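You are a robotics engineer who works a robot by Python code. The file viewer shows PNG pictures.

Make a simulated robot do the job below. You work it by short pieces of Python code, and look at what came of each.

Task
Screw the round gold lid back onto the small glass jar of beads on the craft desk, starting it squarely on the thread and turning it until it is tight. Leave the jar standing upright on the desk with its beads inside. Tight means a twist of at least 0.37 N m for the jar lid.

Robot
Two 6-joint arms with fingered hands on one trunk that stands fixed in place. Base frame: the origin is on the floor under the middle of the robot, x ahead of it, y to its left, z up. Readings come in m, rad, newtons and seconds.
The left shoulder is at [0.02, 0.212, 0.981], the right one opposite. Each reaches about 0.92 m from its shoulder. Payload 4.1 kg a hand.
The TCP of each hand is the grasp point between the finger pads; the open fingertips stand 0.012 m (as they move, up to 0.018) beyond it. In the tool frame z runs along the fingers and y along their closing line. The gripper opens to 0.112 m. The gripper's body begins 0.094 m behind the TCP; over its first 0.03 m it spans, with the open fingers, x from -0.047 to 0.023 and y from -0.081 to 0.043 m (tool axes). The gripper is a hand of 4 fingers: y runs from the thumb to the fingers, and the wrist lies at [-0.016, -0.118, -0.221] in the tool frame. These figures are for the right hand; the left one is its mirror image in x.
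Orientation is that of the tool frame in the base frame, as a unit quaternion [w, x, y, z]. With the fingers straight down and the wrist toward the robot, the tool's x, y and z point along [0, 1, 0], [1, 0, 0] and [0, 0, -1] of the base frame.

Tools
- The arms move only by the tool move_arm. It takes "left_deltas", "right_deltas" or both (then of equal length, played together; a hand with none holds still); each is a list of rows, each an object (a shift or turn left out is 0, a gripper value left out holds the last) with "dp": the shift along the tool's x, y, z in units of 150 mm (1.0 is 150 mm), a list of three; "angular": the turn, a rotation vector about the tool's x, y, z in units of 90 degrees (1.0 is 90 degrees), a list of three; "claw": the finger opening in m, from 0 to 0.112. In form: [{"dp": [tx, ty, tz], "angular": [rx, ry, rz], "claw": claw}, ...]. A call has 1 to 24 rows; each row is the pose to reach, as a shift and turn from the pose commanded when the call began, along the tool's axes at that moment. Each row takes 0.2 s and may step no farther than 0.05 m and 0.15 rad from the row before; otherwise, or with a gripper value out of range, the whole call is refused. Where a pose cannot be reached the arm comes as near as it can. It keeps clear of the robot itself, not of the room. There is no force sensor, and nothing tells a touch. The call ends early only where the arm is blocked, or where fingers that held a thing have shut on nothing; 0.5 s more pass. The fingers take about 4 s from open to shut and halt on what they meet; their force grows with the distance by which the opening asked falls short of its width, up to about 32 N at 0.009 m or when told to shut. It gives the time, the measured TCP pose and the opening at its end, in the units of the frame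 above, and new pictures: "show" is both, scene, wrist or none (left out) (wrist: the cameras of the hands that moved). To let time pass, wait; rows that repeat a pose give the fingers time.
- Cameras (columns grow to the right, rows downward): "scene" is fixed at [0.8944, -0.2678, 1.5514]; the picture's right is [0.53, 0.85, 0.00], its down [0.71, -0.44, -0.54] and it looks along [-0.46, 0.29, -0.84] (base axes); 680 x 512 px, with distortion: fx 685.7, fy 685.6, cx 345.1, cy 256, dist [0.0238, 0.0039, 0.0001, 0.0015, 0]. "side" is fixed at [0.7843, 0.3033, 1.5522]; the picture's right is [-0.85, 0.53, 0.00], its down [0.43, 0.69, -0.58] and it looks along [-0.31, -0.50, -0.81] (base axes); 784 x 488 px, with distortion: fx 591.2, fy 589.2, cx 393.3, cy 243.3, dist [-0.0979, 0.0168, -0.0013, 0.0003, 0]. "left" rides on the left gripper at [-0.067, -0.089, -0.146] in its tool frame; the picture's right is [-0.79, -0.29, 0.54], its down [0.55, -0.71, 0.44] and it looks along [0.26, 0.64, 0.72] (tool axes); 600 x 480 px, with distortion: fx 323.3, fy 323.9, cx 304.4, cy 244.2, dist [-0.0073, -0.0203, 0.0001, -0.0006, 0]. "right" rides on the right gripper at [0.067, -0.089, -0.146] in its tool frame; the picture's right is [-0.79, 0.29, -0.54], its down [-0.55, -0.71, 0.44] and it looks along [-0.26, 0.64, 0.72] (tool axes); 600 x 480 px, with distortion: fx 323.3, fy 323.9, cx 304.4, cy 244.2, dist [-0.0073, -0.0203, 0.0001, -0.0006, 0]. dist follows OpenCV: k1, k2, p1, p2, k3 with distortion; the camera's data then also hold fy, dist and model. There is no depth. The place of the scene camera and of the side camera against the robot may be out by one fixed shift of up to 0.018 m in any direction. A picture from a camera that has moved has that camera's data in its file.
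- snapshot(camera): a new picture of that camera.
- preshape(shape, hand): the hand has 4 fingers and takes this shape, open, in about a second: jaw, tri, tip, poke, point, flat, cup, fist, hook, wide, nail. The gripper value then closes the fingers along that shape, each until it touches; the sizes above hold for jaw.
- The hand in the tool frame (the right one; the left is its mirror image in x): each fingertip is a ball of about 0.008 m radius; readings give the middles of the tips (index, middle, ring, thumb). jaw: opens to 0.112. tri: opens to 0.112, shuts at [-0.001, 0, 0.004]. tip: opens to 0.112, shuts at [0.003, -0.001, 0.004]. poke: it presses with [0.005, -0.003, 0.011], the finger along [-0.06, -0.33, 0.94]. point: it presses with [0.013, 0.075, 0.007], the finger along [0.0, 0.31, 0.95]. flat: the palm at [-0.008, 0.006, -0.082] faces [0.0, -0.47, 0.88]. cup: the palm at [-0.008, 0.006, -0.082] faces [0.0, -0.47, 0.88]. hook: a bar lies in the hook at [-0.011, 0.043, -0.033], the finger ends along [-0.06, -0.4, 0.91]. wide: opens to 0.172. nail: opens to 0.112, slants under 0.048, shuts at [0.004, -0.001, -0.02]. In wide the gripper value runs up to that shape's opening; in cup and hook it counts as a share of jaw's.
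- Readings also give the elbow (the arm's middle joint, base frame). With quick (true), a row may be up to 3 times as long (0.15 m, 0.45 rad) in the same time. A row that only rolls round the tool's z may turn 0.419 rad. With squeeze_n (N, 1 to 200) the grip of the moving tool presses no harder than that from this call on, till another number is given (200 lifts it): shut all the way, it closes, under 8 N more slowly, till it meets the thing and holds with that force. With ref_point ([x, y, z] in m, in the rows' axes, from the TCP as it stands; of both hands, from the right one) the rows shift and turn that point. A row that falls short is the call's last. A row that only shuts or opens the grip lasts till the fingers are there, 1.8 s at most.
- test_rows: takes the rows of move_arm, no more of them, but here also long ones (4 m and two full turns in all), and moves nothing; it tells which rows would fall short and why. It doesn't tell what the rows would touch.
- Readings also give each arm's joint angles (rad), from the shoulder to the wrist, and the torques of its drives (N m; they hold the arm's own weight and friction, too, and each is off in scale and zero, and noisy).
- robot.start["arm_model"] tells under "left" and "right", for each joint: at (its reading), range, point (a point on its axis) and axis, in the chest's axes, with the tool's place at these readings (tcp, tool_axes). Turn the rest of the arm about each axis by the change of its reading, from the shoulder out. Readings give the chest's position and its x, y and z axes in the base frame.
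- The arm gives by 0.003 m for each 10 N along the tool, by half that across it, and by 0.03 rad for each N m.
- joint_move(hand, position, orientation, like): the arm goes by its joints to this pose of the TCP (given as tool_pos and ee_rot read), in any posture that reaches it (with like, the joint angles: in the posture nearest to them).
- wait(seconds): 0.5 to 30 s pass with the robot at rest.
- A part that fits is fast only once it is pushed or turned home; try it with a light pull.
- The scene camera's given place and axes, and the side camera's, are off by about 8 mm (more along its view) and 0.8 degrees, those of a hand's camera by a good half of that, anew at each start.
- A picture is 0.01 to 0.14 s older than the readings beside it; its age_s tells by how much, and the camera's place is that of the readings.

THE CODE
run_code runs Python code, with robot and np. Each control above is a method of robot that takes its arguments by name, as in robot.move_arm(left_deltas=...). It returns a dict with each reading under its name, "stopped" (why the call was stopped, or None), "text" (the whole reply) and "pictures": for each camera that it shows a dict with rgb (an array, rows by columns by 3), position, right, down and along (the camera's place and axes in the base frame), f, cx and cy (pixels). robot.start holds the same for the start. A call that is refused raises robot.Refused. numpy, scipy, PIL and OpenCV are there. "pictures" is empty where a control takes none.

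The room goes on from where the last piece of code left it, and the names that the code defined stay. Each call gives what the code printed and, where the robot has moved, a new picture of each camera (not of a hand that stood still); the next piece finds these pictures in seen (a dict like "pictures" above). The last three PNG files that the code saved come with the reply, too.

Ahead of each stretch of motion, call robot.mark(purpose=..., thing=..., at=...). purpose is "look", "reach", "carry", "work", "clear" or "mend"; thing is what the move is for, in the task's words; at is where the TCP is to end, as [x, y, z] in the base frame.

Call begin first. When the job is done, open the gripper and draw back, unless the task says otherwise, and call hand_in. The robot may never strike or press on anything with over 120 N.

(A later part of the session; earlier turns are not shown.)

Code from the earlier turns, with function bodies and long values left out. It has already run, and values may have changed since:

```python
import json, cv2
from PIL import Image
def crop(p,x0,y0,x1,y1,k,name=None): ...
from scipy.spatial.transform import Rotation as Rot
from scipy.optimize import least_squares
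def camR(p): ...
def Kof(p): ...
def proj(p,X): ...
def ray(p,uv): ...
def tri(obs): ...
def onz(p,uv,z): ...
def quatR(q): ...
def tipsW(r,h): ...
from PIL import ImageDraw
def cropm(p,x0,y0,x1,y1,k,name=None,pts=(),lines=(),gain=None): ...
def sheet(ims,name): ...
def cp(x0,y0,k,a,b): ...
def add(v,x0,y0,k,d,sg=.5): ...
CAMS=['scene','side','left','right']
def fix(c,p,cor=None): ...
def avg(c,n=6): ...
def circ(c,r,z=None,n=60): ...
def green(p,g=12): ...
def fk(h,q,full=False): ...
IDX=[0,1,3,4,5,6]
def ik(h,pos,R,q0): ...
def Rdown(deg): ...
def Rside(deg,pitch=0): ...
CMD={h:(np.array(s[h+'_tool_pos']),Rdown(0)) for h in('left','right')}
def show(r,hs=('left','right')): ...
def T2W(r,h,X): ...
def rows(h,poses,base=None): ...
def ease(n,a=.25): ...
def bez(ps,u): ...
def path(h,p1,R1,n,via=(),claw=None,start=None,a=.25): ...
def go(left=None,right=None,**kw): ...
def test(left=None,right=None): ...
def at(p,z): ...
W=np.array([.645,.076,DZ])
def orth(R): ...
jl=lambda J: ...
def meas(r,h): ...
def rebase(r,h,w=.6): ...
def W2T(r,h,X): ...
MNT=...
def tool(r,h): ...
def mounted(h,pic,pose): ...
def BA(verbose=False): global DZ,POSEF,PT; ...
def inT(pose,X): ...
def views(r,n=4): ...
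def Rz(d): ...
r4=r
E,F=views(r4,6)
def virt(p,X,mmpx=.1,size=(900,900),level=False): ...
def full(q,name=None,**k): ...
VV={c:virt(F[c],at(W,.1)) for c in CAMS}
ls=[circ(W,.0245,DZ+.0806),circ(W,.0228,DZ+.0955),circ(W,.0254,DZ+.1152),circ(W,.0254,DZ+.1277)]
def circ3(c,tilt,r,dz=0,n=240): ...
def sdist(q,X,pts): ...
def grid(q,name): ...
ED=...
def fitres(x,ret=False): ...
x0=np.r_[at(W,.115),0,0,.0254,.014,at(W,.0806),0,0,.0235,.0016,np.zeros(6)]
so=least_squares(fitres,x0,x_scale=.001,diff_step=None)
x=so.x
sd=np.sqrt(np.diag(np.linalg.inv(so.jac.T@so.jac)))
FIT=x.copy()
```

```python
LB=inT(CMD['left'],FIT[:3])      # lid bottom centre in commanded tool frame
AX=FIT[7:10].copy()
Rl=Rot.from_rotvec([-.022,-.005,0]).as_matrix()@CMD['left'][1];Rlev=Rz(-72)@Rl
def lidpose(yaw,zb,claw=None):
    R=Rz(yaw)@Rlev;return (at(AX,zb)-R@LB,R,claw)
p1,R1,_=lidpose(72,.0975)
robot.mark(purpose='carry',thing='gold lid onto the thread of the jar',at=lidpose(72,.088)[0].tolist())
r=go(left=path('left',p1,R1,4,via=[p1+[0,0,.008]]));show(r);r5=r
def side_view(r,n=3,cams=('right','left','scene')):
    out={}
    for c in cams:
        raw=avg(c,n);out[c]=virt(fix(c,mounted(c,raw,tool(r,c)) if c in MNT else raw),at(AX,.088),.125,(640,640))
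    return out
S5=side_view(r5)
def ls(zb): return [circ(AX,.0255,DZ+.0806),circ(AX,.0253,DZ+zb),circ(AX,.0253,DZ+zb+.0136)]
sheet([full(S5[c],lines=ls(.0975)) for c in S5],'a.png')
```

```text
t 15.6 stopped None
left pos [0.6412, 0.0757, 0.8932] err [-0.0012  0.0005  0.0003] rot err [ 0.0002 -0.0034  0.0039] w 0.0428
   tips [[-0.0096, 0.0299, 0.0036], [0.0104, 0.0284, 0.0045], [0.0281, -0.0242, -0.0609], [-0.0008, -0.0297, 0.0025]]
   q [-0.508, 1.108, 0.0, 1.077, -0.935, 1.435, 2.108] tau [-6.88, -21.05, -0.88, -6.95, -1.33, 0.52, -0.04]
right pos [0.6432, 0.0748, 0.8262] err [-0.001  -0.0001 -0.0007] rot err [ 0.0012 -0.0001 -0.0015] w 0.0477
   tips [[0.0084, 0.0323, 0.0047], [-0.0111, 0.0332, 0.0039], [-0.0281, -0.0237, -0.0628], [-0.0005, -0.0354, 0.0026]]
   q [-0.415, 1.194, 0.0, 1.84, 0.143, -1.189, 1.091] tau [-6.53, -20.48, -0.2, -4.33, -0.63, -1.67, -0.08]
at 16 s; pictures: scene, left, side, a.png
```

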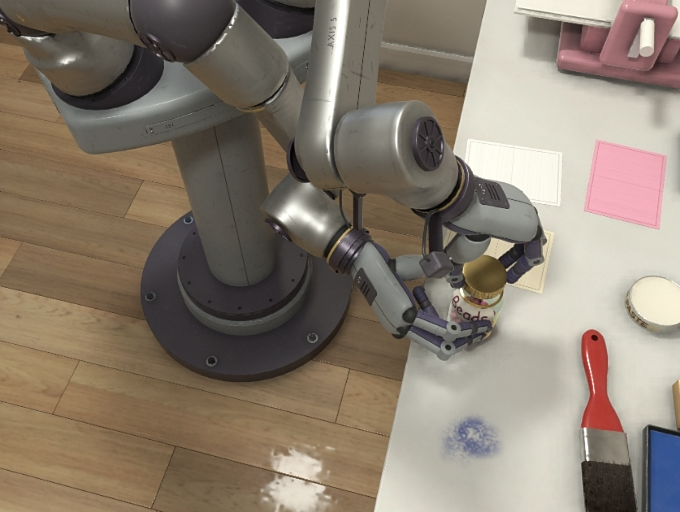

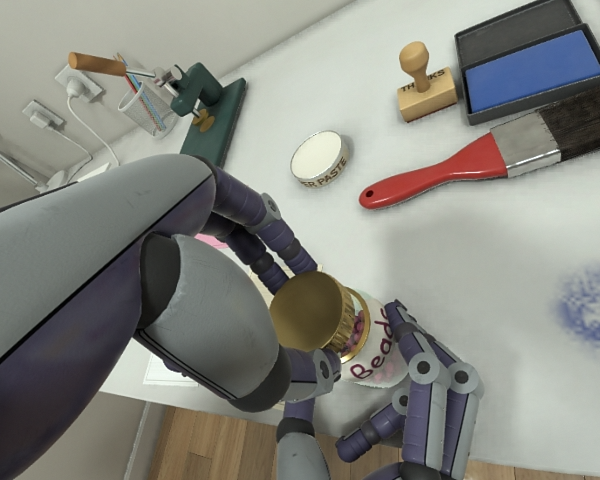

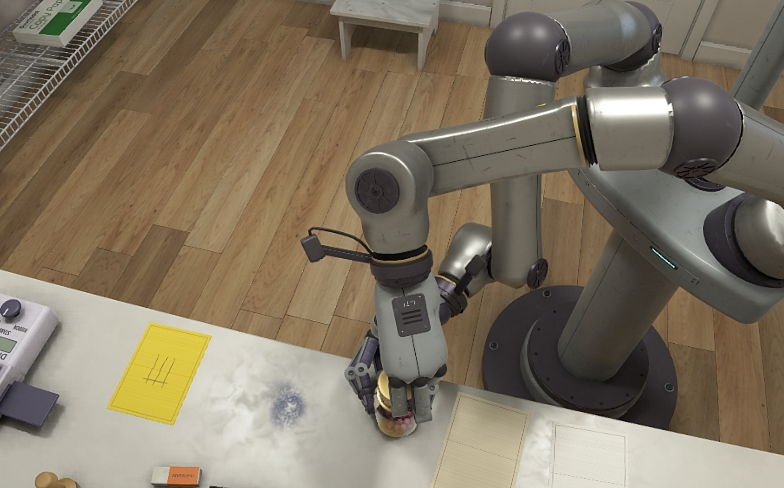

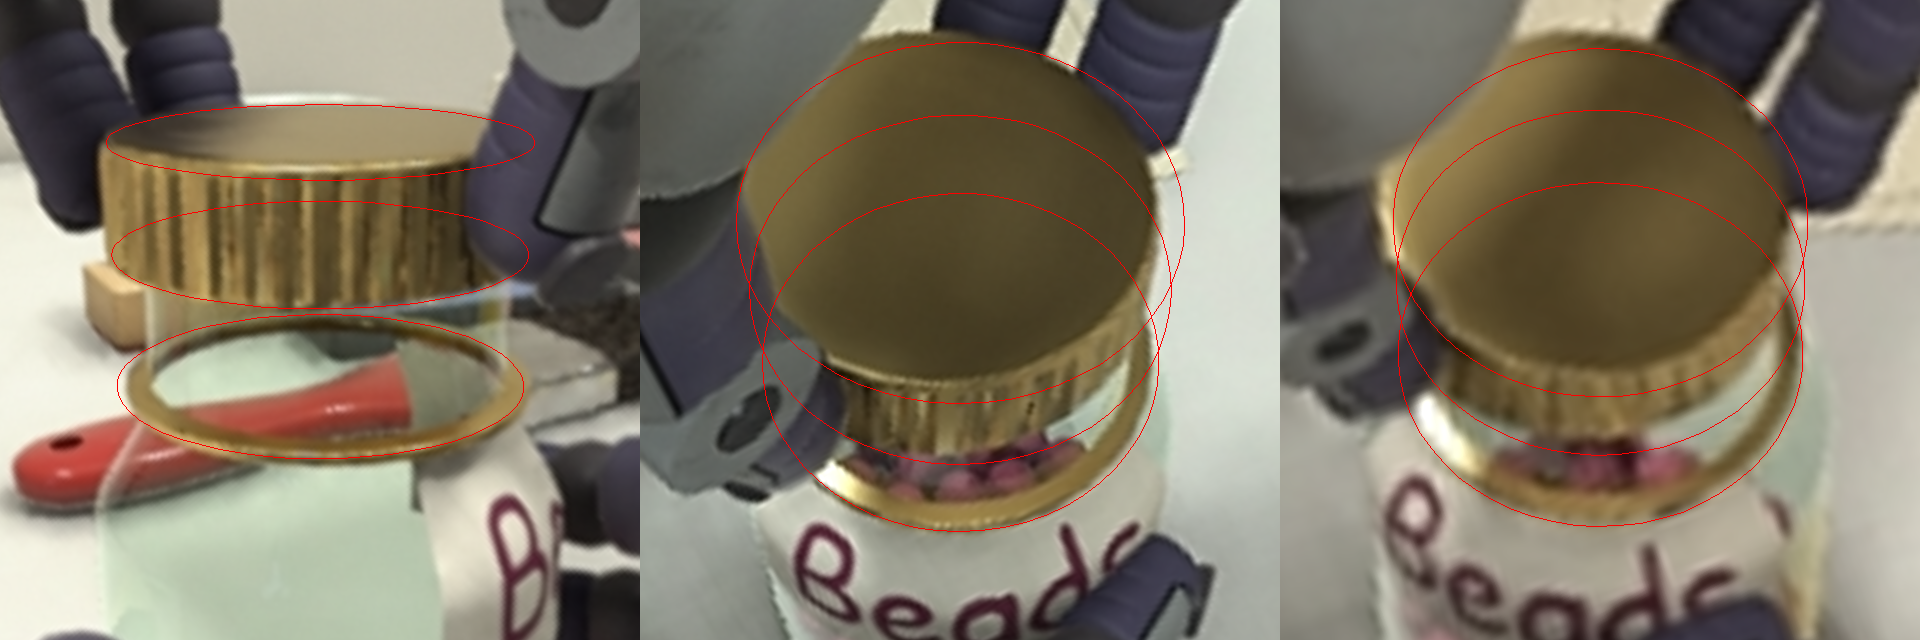

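```python
OFF=np.array([.0023,-.0006,0])
p1,R1,_=lidpose(72,.0915);p1=p1+OFF
r=go(left=[(p1+[0,0,z],R1,None) for z in(.0055,.0042,.002,0)]);show(r);r6=r
S6=side_view(r6)
sheet([full(S6[c],lines=ls(.0915)) for c in S6],'a.png')
```

```text
t 16.8 stopped None
left pos [0.6446, 0.0752, 0.8909] err [-0.0001  0.0006  0.004 ] rot err [ 0.0021 -0.0037  0.0019] w 0.0435
   tips [[-0.0088, 0.0288, 0.0046], [0.0104, 0.0284, 0.0045], [0.0277, -0.0238, -0.0629], [-0.0011, -0.0315, 0.0028]]
   q [-0.506, 1.122, 0.0, 1.058, -0.941, 1.438, 2.105] tau [-4.92, -16.83, -0.91, -5.68, -0.28, 0.24, -0.08]
right pos [0.6432, 0.0748, 0.8262] err [-0.001  -0.0001 -0.0007] rot err [ 0.0012 -0.0001 -0.0015] w 0.0477
   tips [[0.0084, 0.0323, 0.0047], [-0.0111, 0.0332, 0.0039], [-0.0281, -0.0237, -0.0628], [-0.0005, -0.0354, 0.0026]]
   q [-0.415, 1.194, 0.0, 1.84, 0.143, -1.189, 1.091] tau [-6.71, -20.72, -0.22, -4.45, -0.58, -1.69, -0.05]
at 17 s; pictures: scene, side, a.png
```

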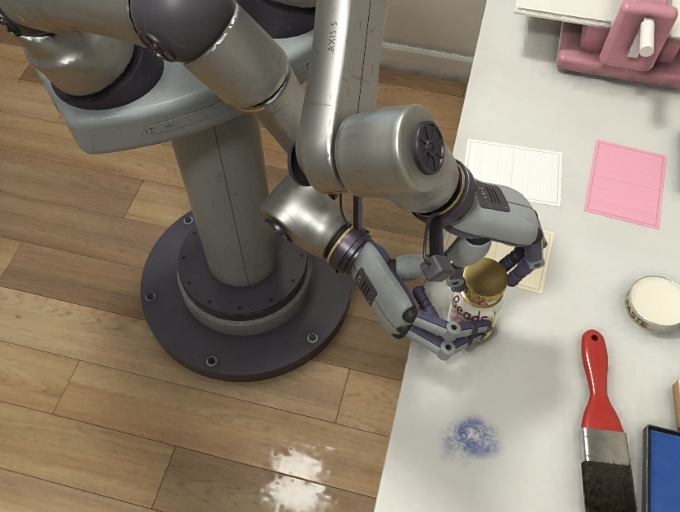

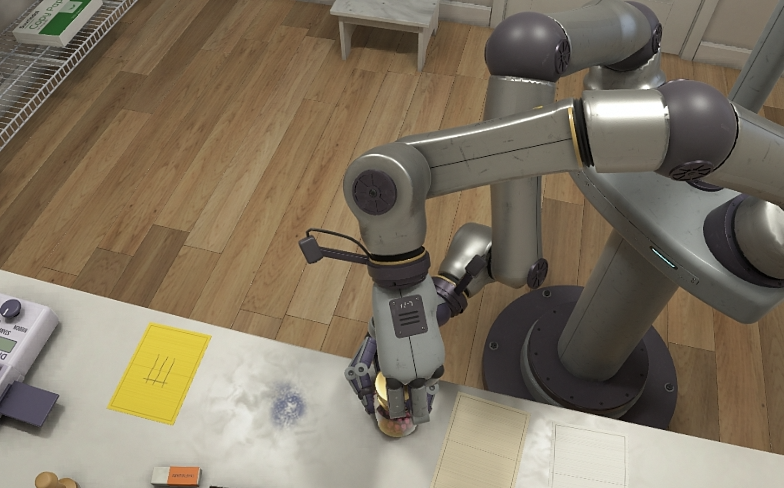

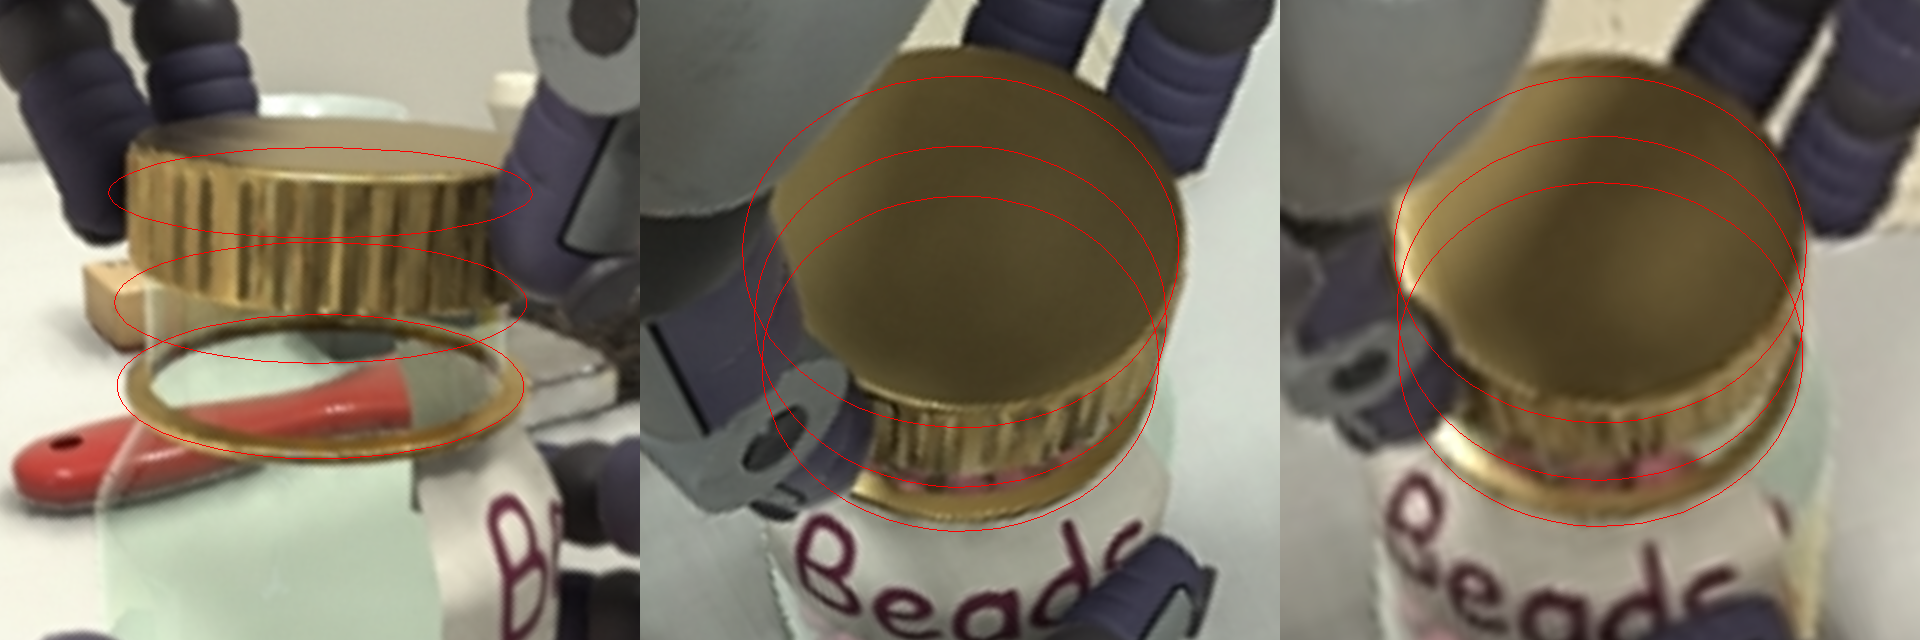

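```python
E6,F6=views(r6,6)
VV4=VV;VV={c:virt(F6[c],at(W,.09)) for c in CAMS}
grid(VV['right'],'a.png');grid(VV['left'],'b.png');grid(VV['scene'],'c.png')
```

```text
at 17 s; pictures: a.png, b.png, c.png
```

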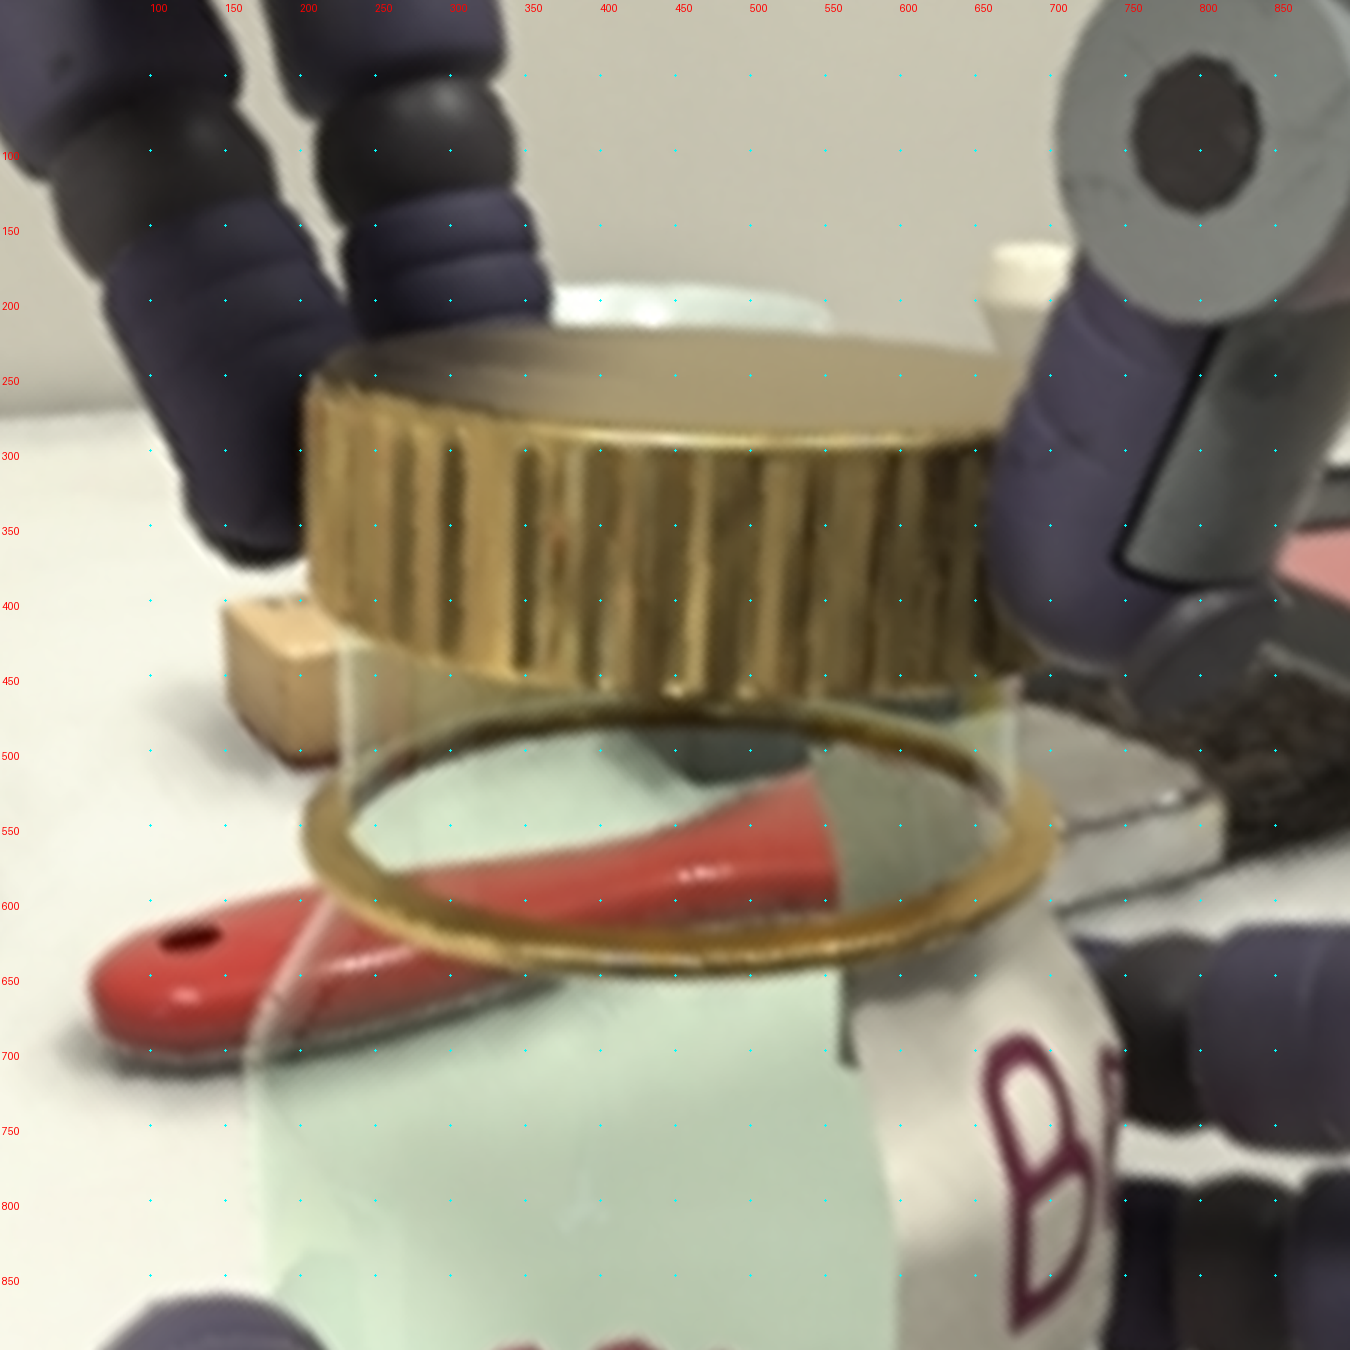

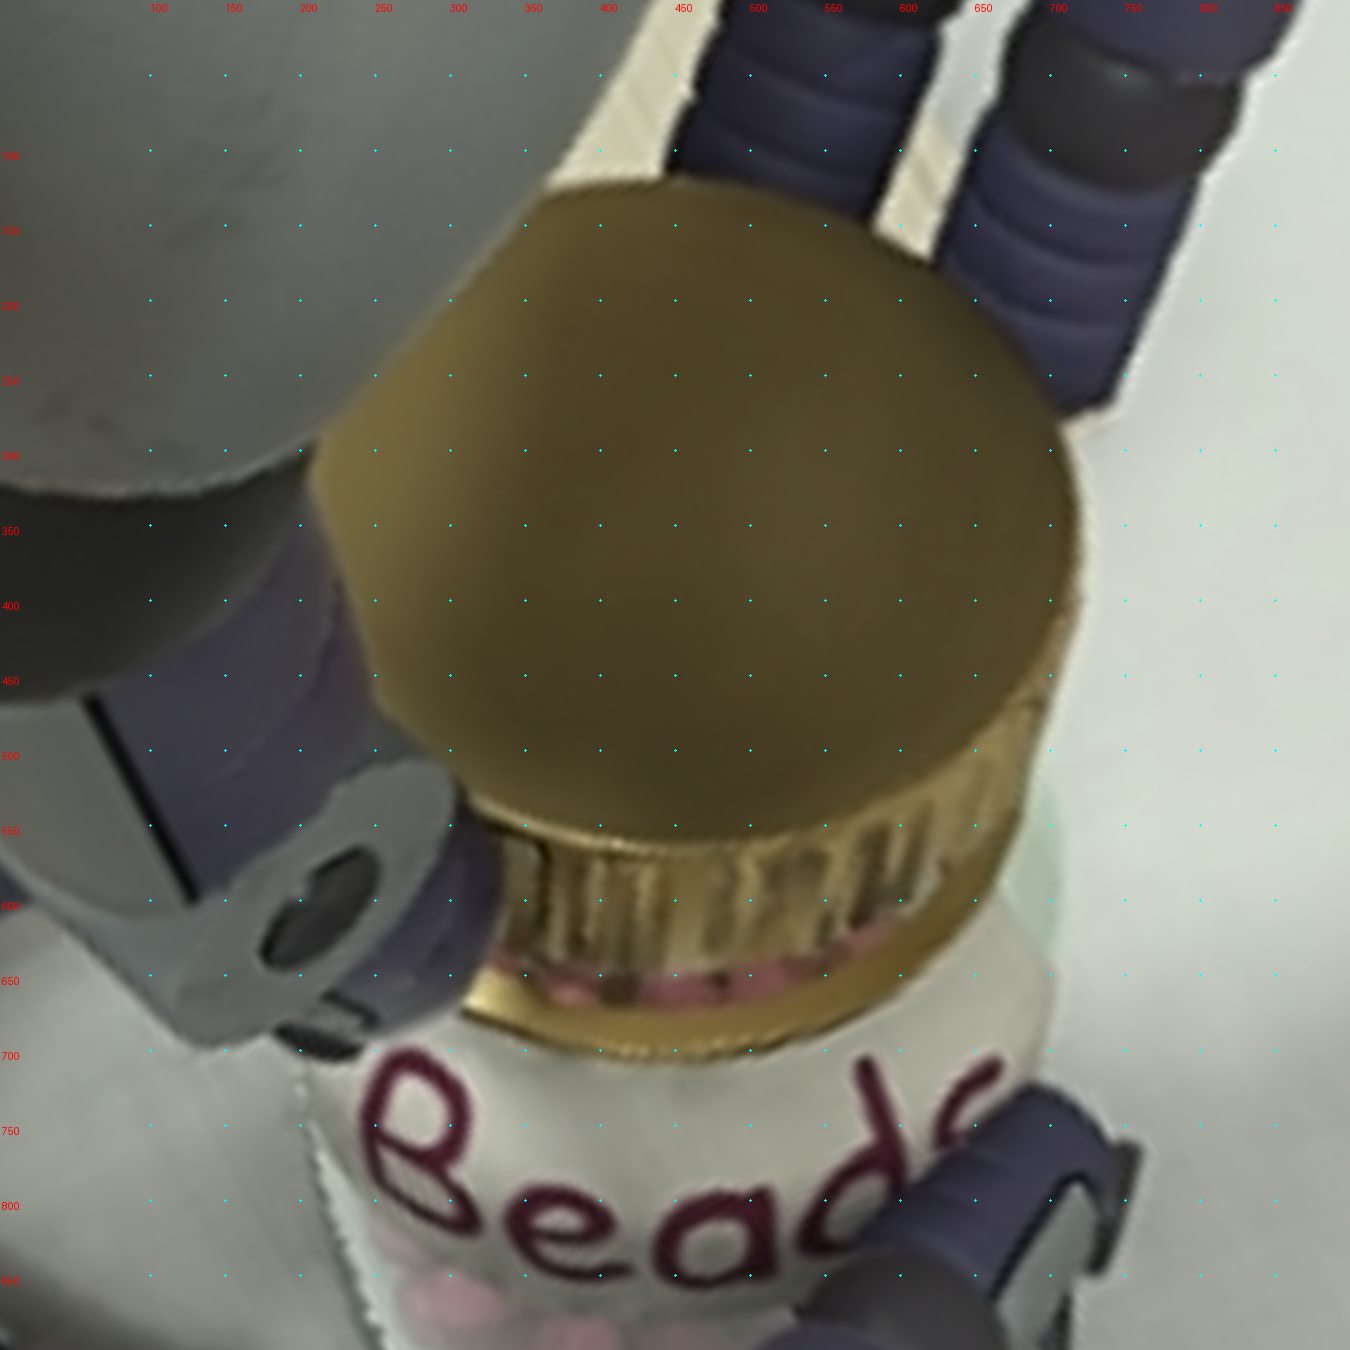

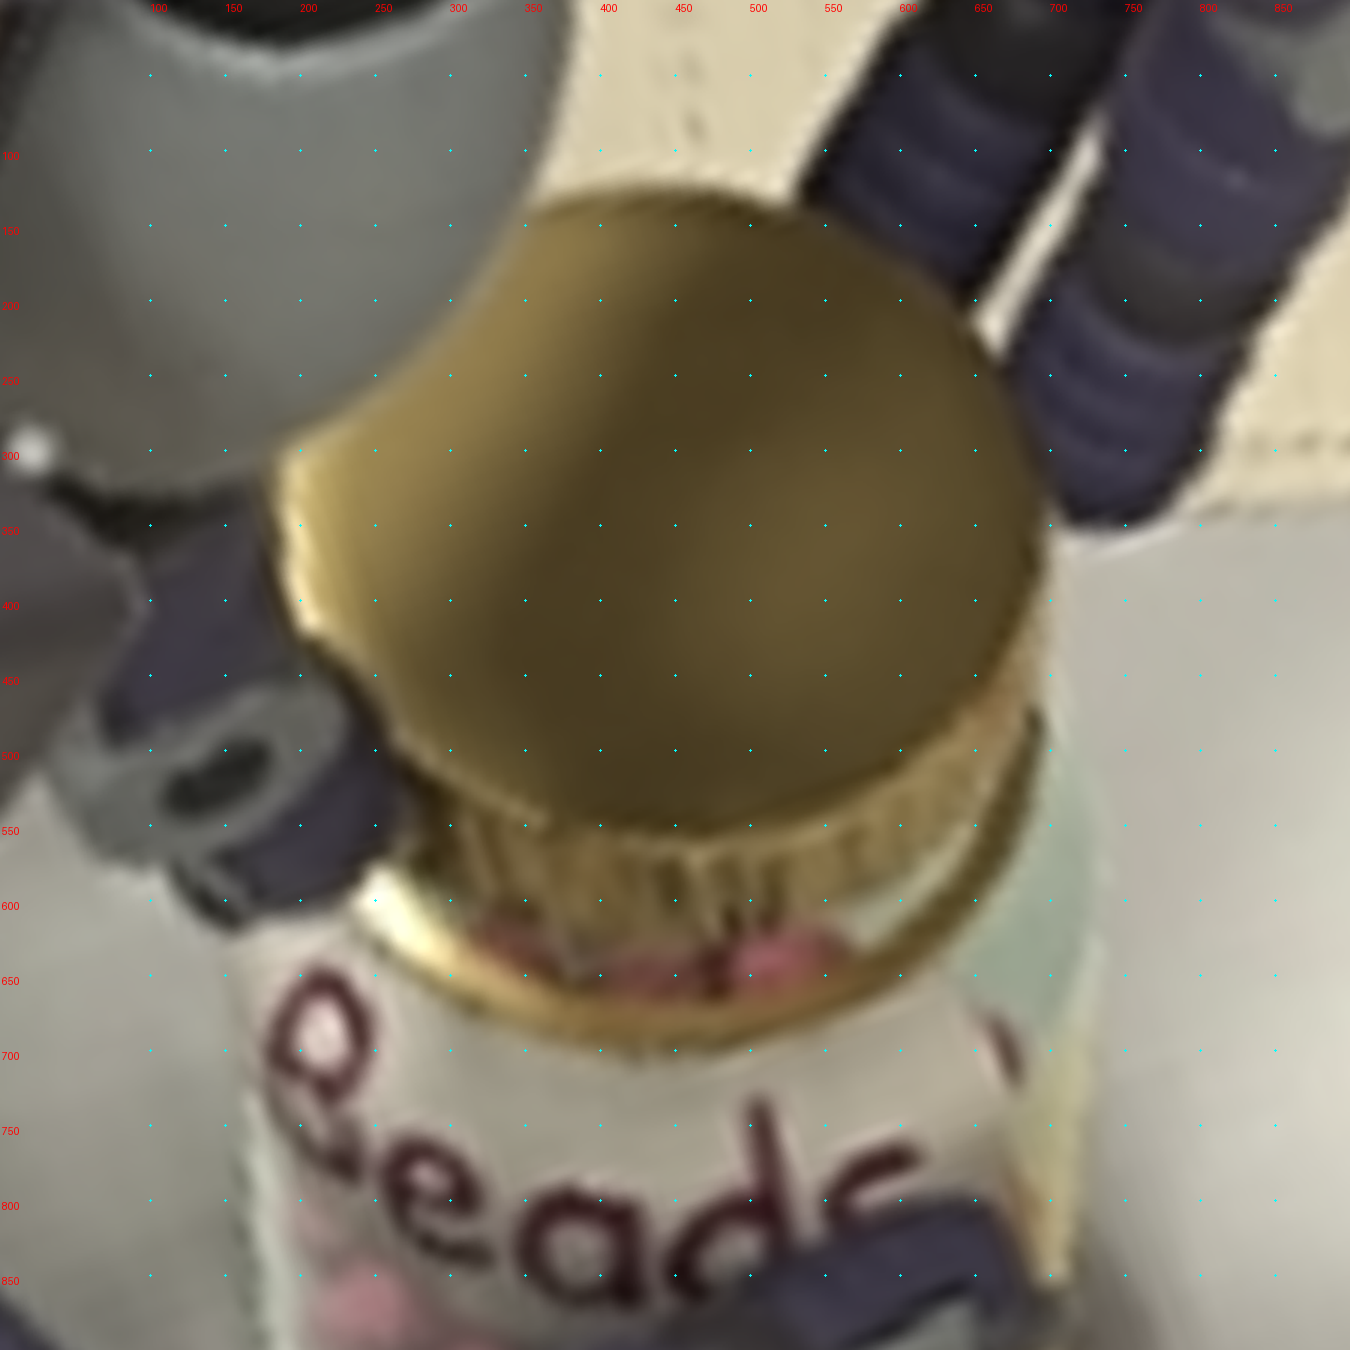

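```python
ED=dict(
 right=dict(bot=[(309,580),(345,623),(420,655),(500,677),(580,692),(800,703),(880,698),(950,688),(1010,673)],
            top=[(303,405),(400,424),(520,440),(700,451),(820,453),(950,446)],
            ro=[(301,835),(1064,832),(680,700),(680,981),(540,972),(830,969),(400,929),(980,917),(430,733),(900,728)],
            ri=[(350,832),(1014,830),(680,734),(680,933),(520,748),(860,908),(900,759)]),
 left=dict(bot=[(500,951),(580,970),(680,977),(780,964),(860,932),(940,885)],
           top=[(570,184),(670,178),(770,190),(900,243),(980,306),(1062,428),(1083,520),(1083,580),(540,838),(680,856),(830,832)],
           ro=[(1016,830),(985,905),(930,970),(860,1020),(770,1052),(660,1064),(540,1048),(470,1019)],
           ri=[(900,930),(830,970),(740,1000),(650,1010),(560,1000)]),
 scene=dict(bot=[(500,905),(620,953),(680,955),(780,935),(860,905),(930,850),(985,780)],
            top=[(570,193),(660,184),(770,201),(880,248),(985,338),(1036,460),(1047,540),(258,500),(680,842),(850,803)],
            ro=[(1044,740),(1030,830),(985,915),(900,993),(790,1040),(660,1060),(540,1043),(430,990),(355,920)],
            ri=[(1002,760),(982,835),(930,910),(820,980),(680,1010),(540,982),(440,925),(390,865)]))
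x0=np.r_[at(W,.096),0,0,.0254,.014,at(W,.0806),0,0,.0235,.0016,np.zeros(6)]
so=least_squares(fitres,x0,x_scale=.001);x=so.x;sd=np.sqrt(np.diag(np.linalg.inv(so.jac.T@so.jac)))
print(so.cost,len(so.fun));print('lid bottom',x[:3],x[2]-DZ,'tilt',x[3:5],sd[3:5],'r,h',x[5:7]);print('ring',x[7:10],x[9]-DZ,'tilt',x[10:12],sd[10:12],x[12:14],'offs',x[14:]);print('lid-ring',x[:3]-x[7:10])
print('lid bottom in tool',inT(tool(r6,'left'),x[:3]))
def jac(h,q,pt):
    _,_,pts,axs=fk(h,q,True);return np.array([np.r_[np.cross(axs[i],pt-pts[i]),axs[i]] for i in IDX])
def wrench(h,ra,rb,pt):
    d=(np.array(rb[h+'_joint torques'])-np.array(ra[h+'_joint torques']))[IDX];return np.linalg.solve(jac(h,rb[h+'_joint angles'],pt),d)
print(wrench('left',r5,r6,x[:3]));FIT6=x.copy()
```

```text
81.16408512747392 102
lid bottom [0.6444 0.0742 0.8779] 0.09724107069624588 tilt [0.0139 0.0194] [0.0054 0.0095] r,h [0.0255 0.0137]
ring [0.6443 0.0761 0.8615] 0.080837638254177 tilt [-0.0144  0.0164] [0.0063 0.0061] [0.0238 0.0016] offs [-0.0007 -0.0008  0.0001  0.0008 -0.0001  0.0009]
lid-ring [ 0.0001 -0.0019  0.0164]
lid bottom in tool [-0.0004 -0.001   0.0127]
[ 6.2242 -2.1216 -6.0588  0.373   1.5449  0.8407]
at 17 s; pictures: none, as the robot has not moved
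```

```python
p,R=CMD['left']
r=go(left=[(p+d,R,None) for d in np.array([[-.0003,.0007,.002],[-.0007,.0016,.002],[-.0007,.0016,.001]])]);show(r);r7=r
S7=side_view(r7)
sheet([full(S7[c],lines=ls(.0925)) for c in S7],'a.png');print(wrench('left',r5,r7,x[:3]))
```

```text
t 17.6 stopped None
left pos [0.6421, 0.0775, 0.8881] err [-0.0019  0.0013  0.0002] rot err [-0.0018 -0.0031  0.0019] w 0.0434
   tips [[-0.0098, 0.0305, 0.0036], [0.0104, 0.0284, 0.0045], [0.0277, -0.0238, -0.0629], [-0.0009, -0.03, 0.0026]]
   q [-0.503, 1.117, 0.0, 1.07, -0.937, 1.429, 2.107] tau [-6.27, -21.32, -0.86, -6.96, -1.44, 0.51, 0.0]
right pos [0.6432, 0.0748, 0.8263] err [-0.001  -0.0001 -0.0006] rot err [ 0.0012 -0.0001 -0.0015] w 0.0476
   tips [[0.0084, 0.0323, 0.0047], [-0.0111, 0.0332, 0.0039], [-0.0281, -0.0237, -0.0628], [-0.0005, -0.0354, 0.0026]]
   q [-0.415, 1.194, 0.0, 1.84, 0.143, -1.189, 1.091] tau [-6.52, -20.72, -0.13, -4.4, -0.58, -1.6, -0.04]
[-0.6585  1.5182 -0.2848 -0.2062 -0.32   -0.1803]
at 18 s; pictures: scene, side, a.png
```

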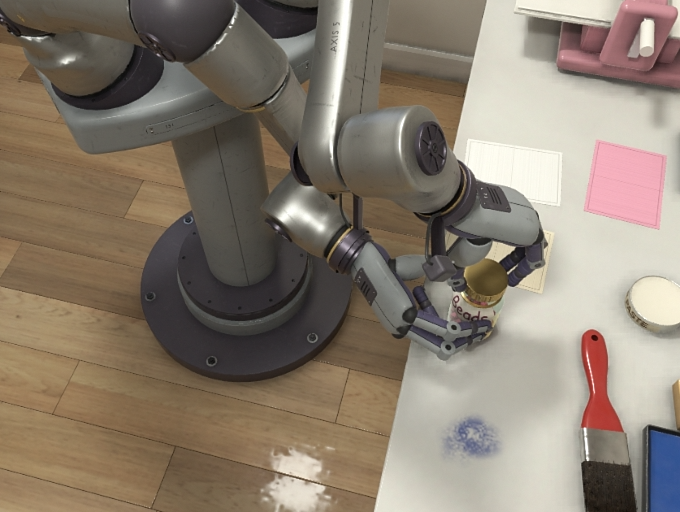

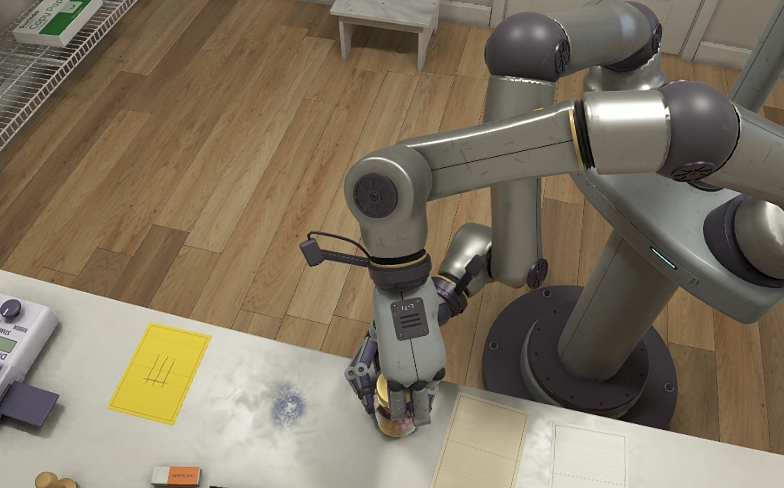

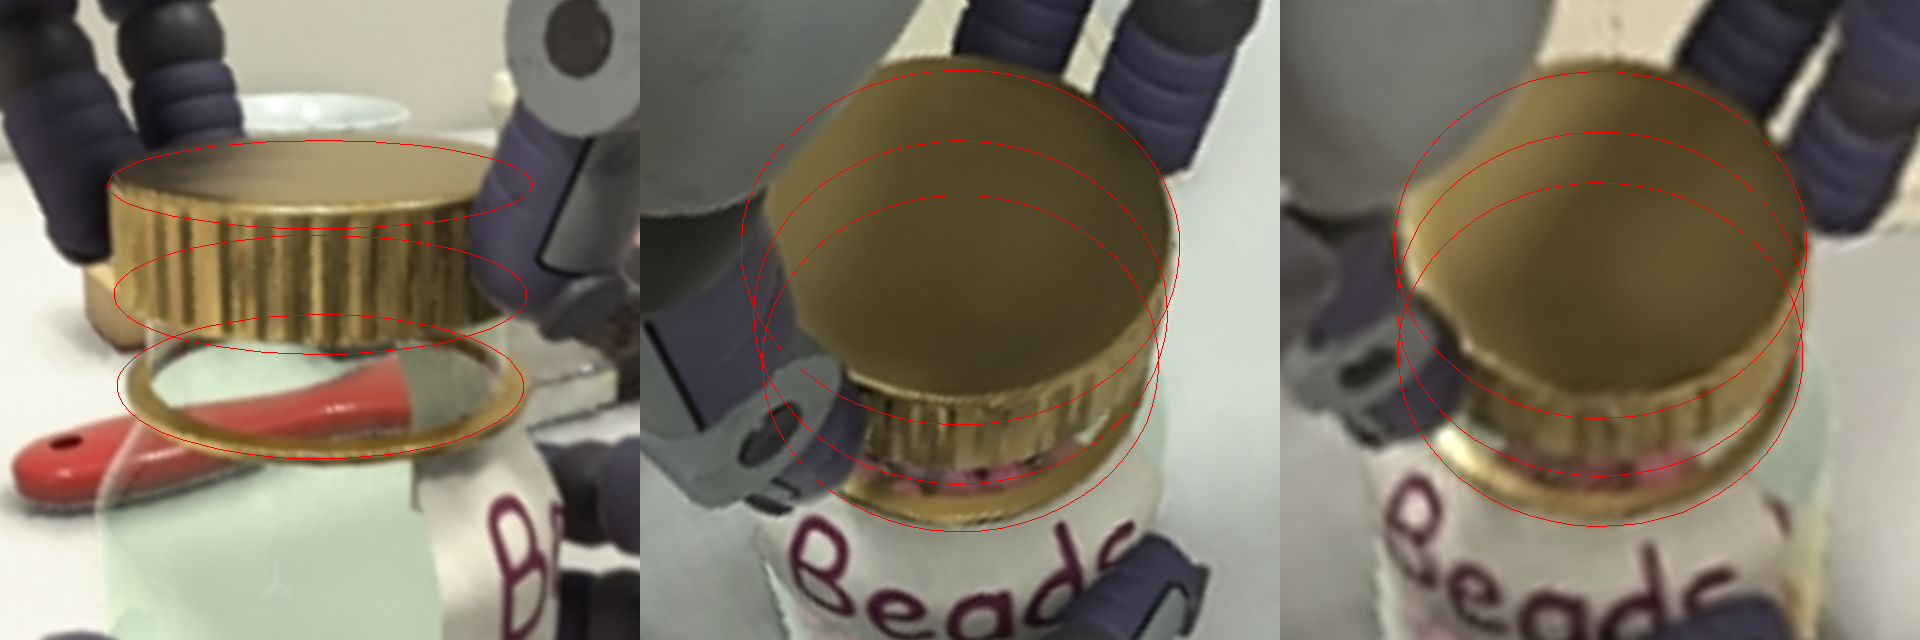

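```python
p,R=CMD['left']
r=go(left=[(p+d,R,None) for d in np.array([[.0001,-.0003,-.002],[.0002,-.0006,-.0045],[.0002,-.0006,-.0065]])]);show(r);r8=r
S8=side_view(r8)
sheet([full(S8[c],lines=ls(.087)) for c in S8],'a.png');print(wrench('left',r5,r8,x[:3]))
```

```text
t 18.5 stopped None
left pos [0.6428, 0.0761, 0.8834] err [-0.0014  0.0005  0.002 ] rot err [ 0.0002 -0.0034  0.0039] w 0.0434
   tips [[-0.0098, 0.0305, 0.0036], [0.0104, 0.0284, 0.0045], [0.0277, -0.0238, -0.0629], [-0.0009, -0.03, 0.0026]]
   q [-0.501, 1.127, 0.0, 1.07, -0.942, 1.424, 2.115] tau [-6.41, -18.99, -0.91, -7.03, -1.02, 0.03, -0.05]
right pos [0.6435, 0.0744, 0.8263] err [-0.0007 -0.0005 -0.0006] rot err [ 0.0023  0.0005 -0.0029] w 0.0477
   tips [[0.0087, 0.0336, 0.0041], [-0.0111, 0.0332, 0.0039], [-0.0281, -0.0237, -0.0628], [-0.0005, -0.0354, 0.0026]]
   q [-0.415, 1.194, 0.0, 1.84, 0.143, -1.187, 1.091] tau [-7.45, -20.5, -0.12, -4.13, -0.83, -1.35, -0.08]
[ 7.6006 -3.4484 -2.194   0.454   1.5709  0.8158]
at 19 s; pictures: scene, left, side, a.png
```

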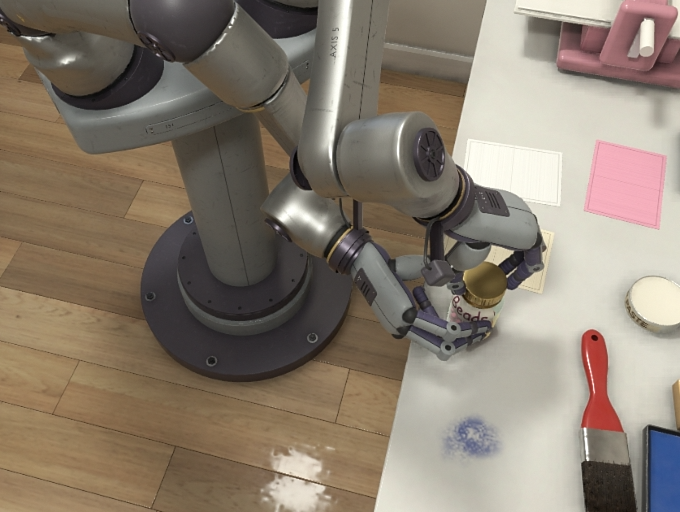

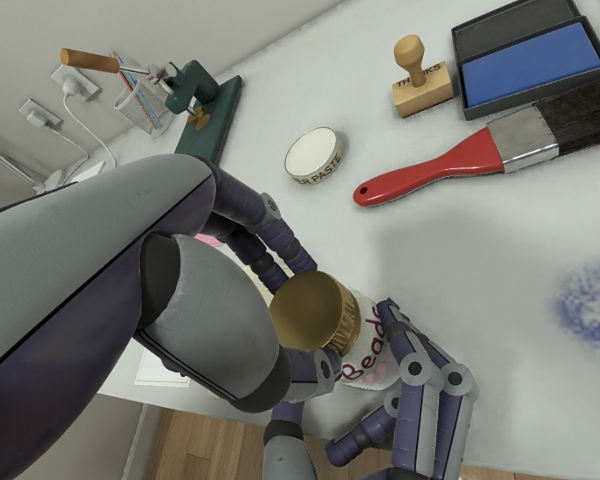

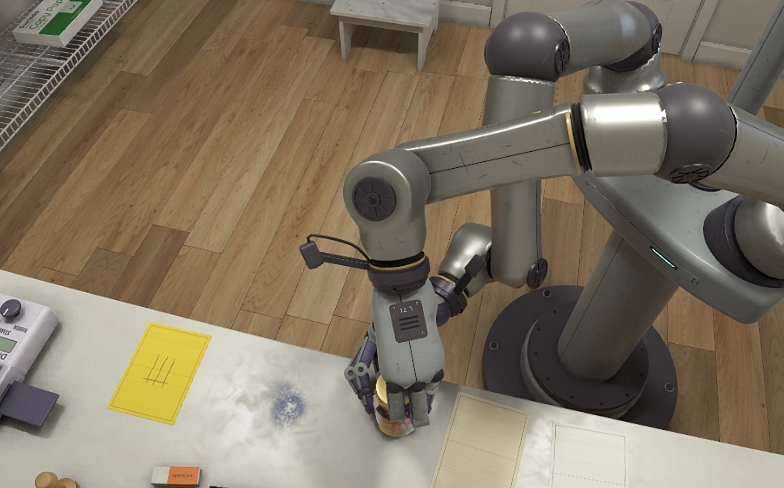

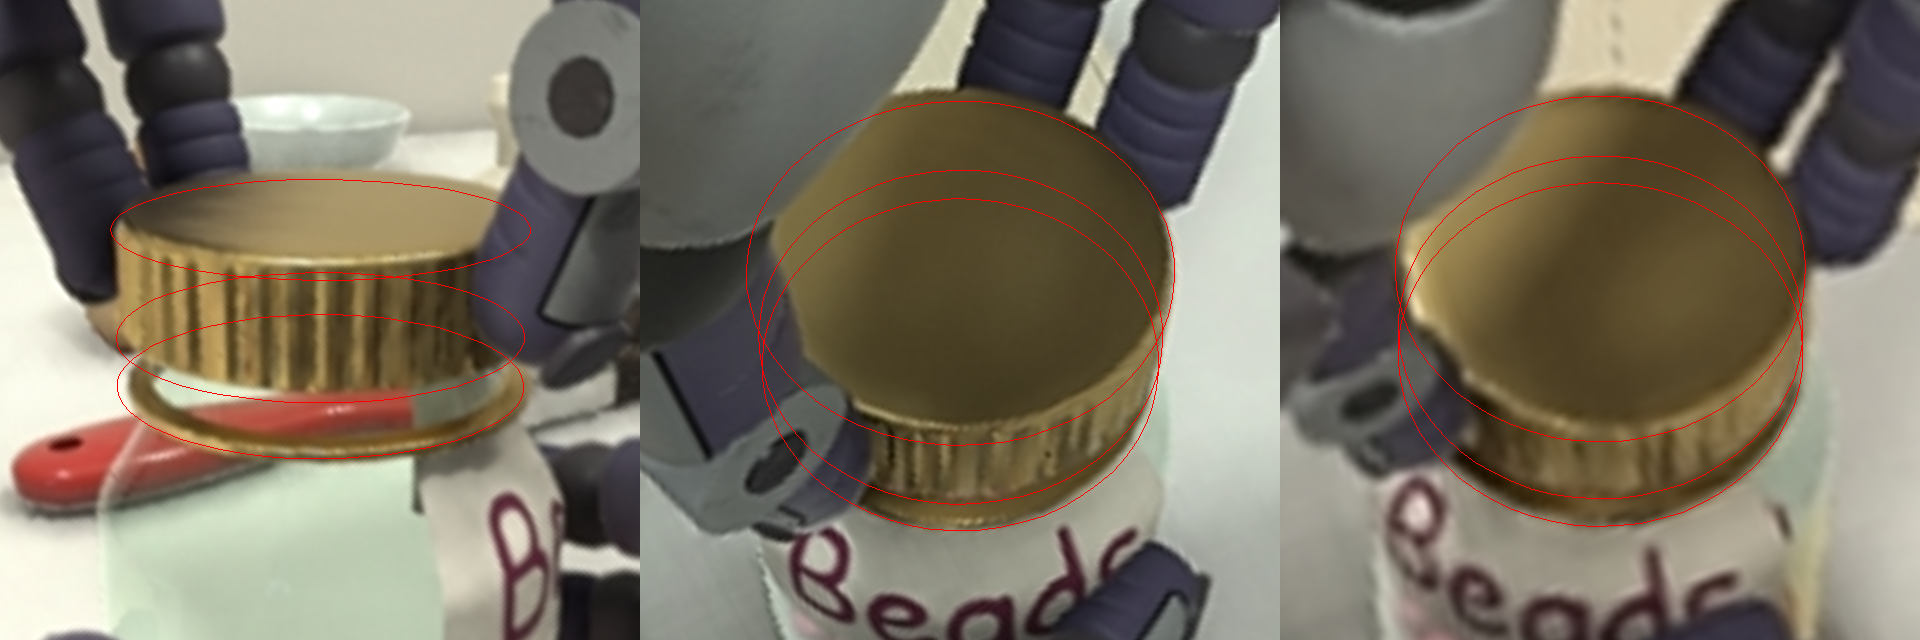

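```python
LT=np.array([-.0009,.0004,.0135])
p,R=CMD['left'];C0=p+R@LT;print(C0,C0[2]-DZ)
def lp(yaw,dz,claw=None):
    R=Rz(yaw)@Rlev;return (C0+[0,0,dz]-R@LT,R,claw)
st=[lp(72-148*u,-.0005*min(1,u*8)-.0018*u) for u in ease(22,.15)]
test(st)
robot.mark(purpose='work',thing='gold lid: screw it clockwise onto the jar',at=st[-1][0].tolist())
r=go(left=st);show(r);r9=r
S9=side_view(r9,cams=('right','left','side'))
sheet([full(S9[c],lines=ls(.087)) for c in S9],'a.png')
```

```text
[0.6452 0.0757 0.8679] 0.08727241573123057
every row is in reach
left fingertips at the last pose, as now bent (base frame): [[0.644, 0.045, 0.875], [0.663, 0.052, 0.875], [0.667, 0.106, 0.942], [0.637, 0.105, 0.876]]
t 23.4 stopped None
left pos [0.6451, 0.0757, 0.8801] err [-0.001  -0.0005  0.001 ] rot err [-0.001  -0.002   0.0093] w 0.0426
   tips [[-0.0098, 0.0305, 0.0036], [0.0104, 0.0284, 0.0045], [0.0277, -0.0238, -0.0629], [-0.0008, -0.0307, 0.0027]]
   q [-0.194, 1.019, 0.0, 0.819, 0.269, 1.114, -1.248] tau [-6.54, -19.59, -0.95, -7.17, -0.18, -0.13, -0.11]
right pos [0.645, 0.0752, 0.8275] err [0.0008 0.0003 0.0006] rot err [ 0.0012 -0.0001 -0.0015] w 0.0479
   tips [[0.0094, 0.0316, 0.0046], [-0.0111, 0.0332, 0.0039], [-0.0281, -0.0237, -0.0628], [-0.0005, -0.0354, 0.0026]]
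   q [-0.415, 1.196, 0.0, 1.836, 0.147, -1.189, 1.091] tau [-7.02, -20.01, -0.2, -4.18, -0.65, -1.46, -0.09]
at 23 s; pictures: scene, left, side, a.png
```

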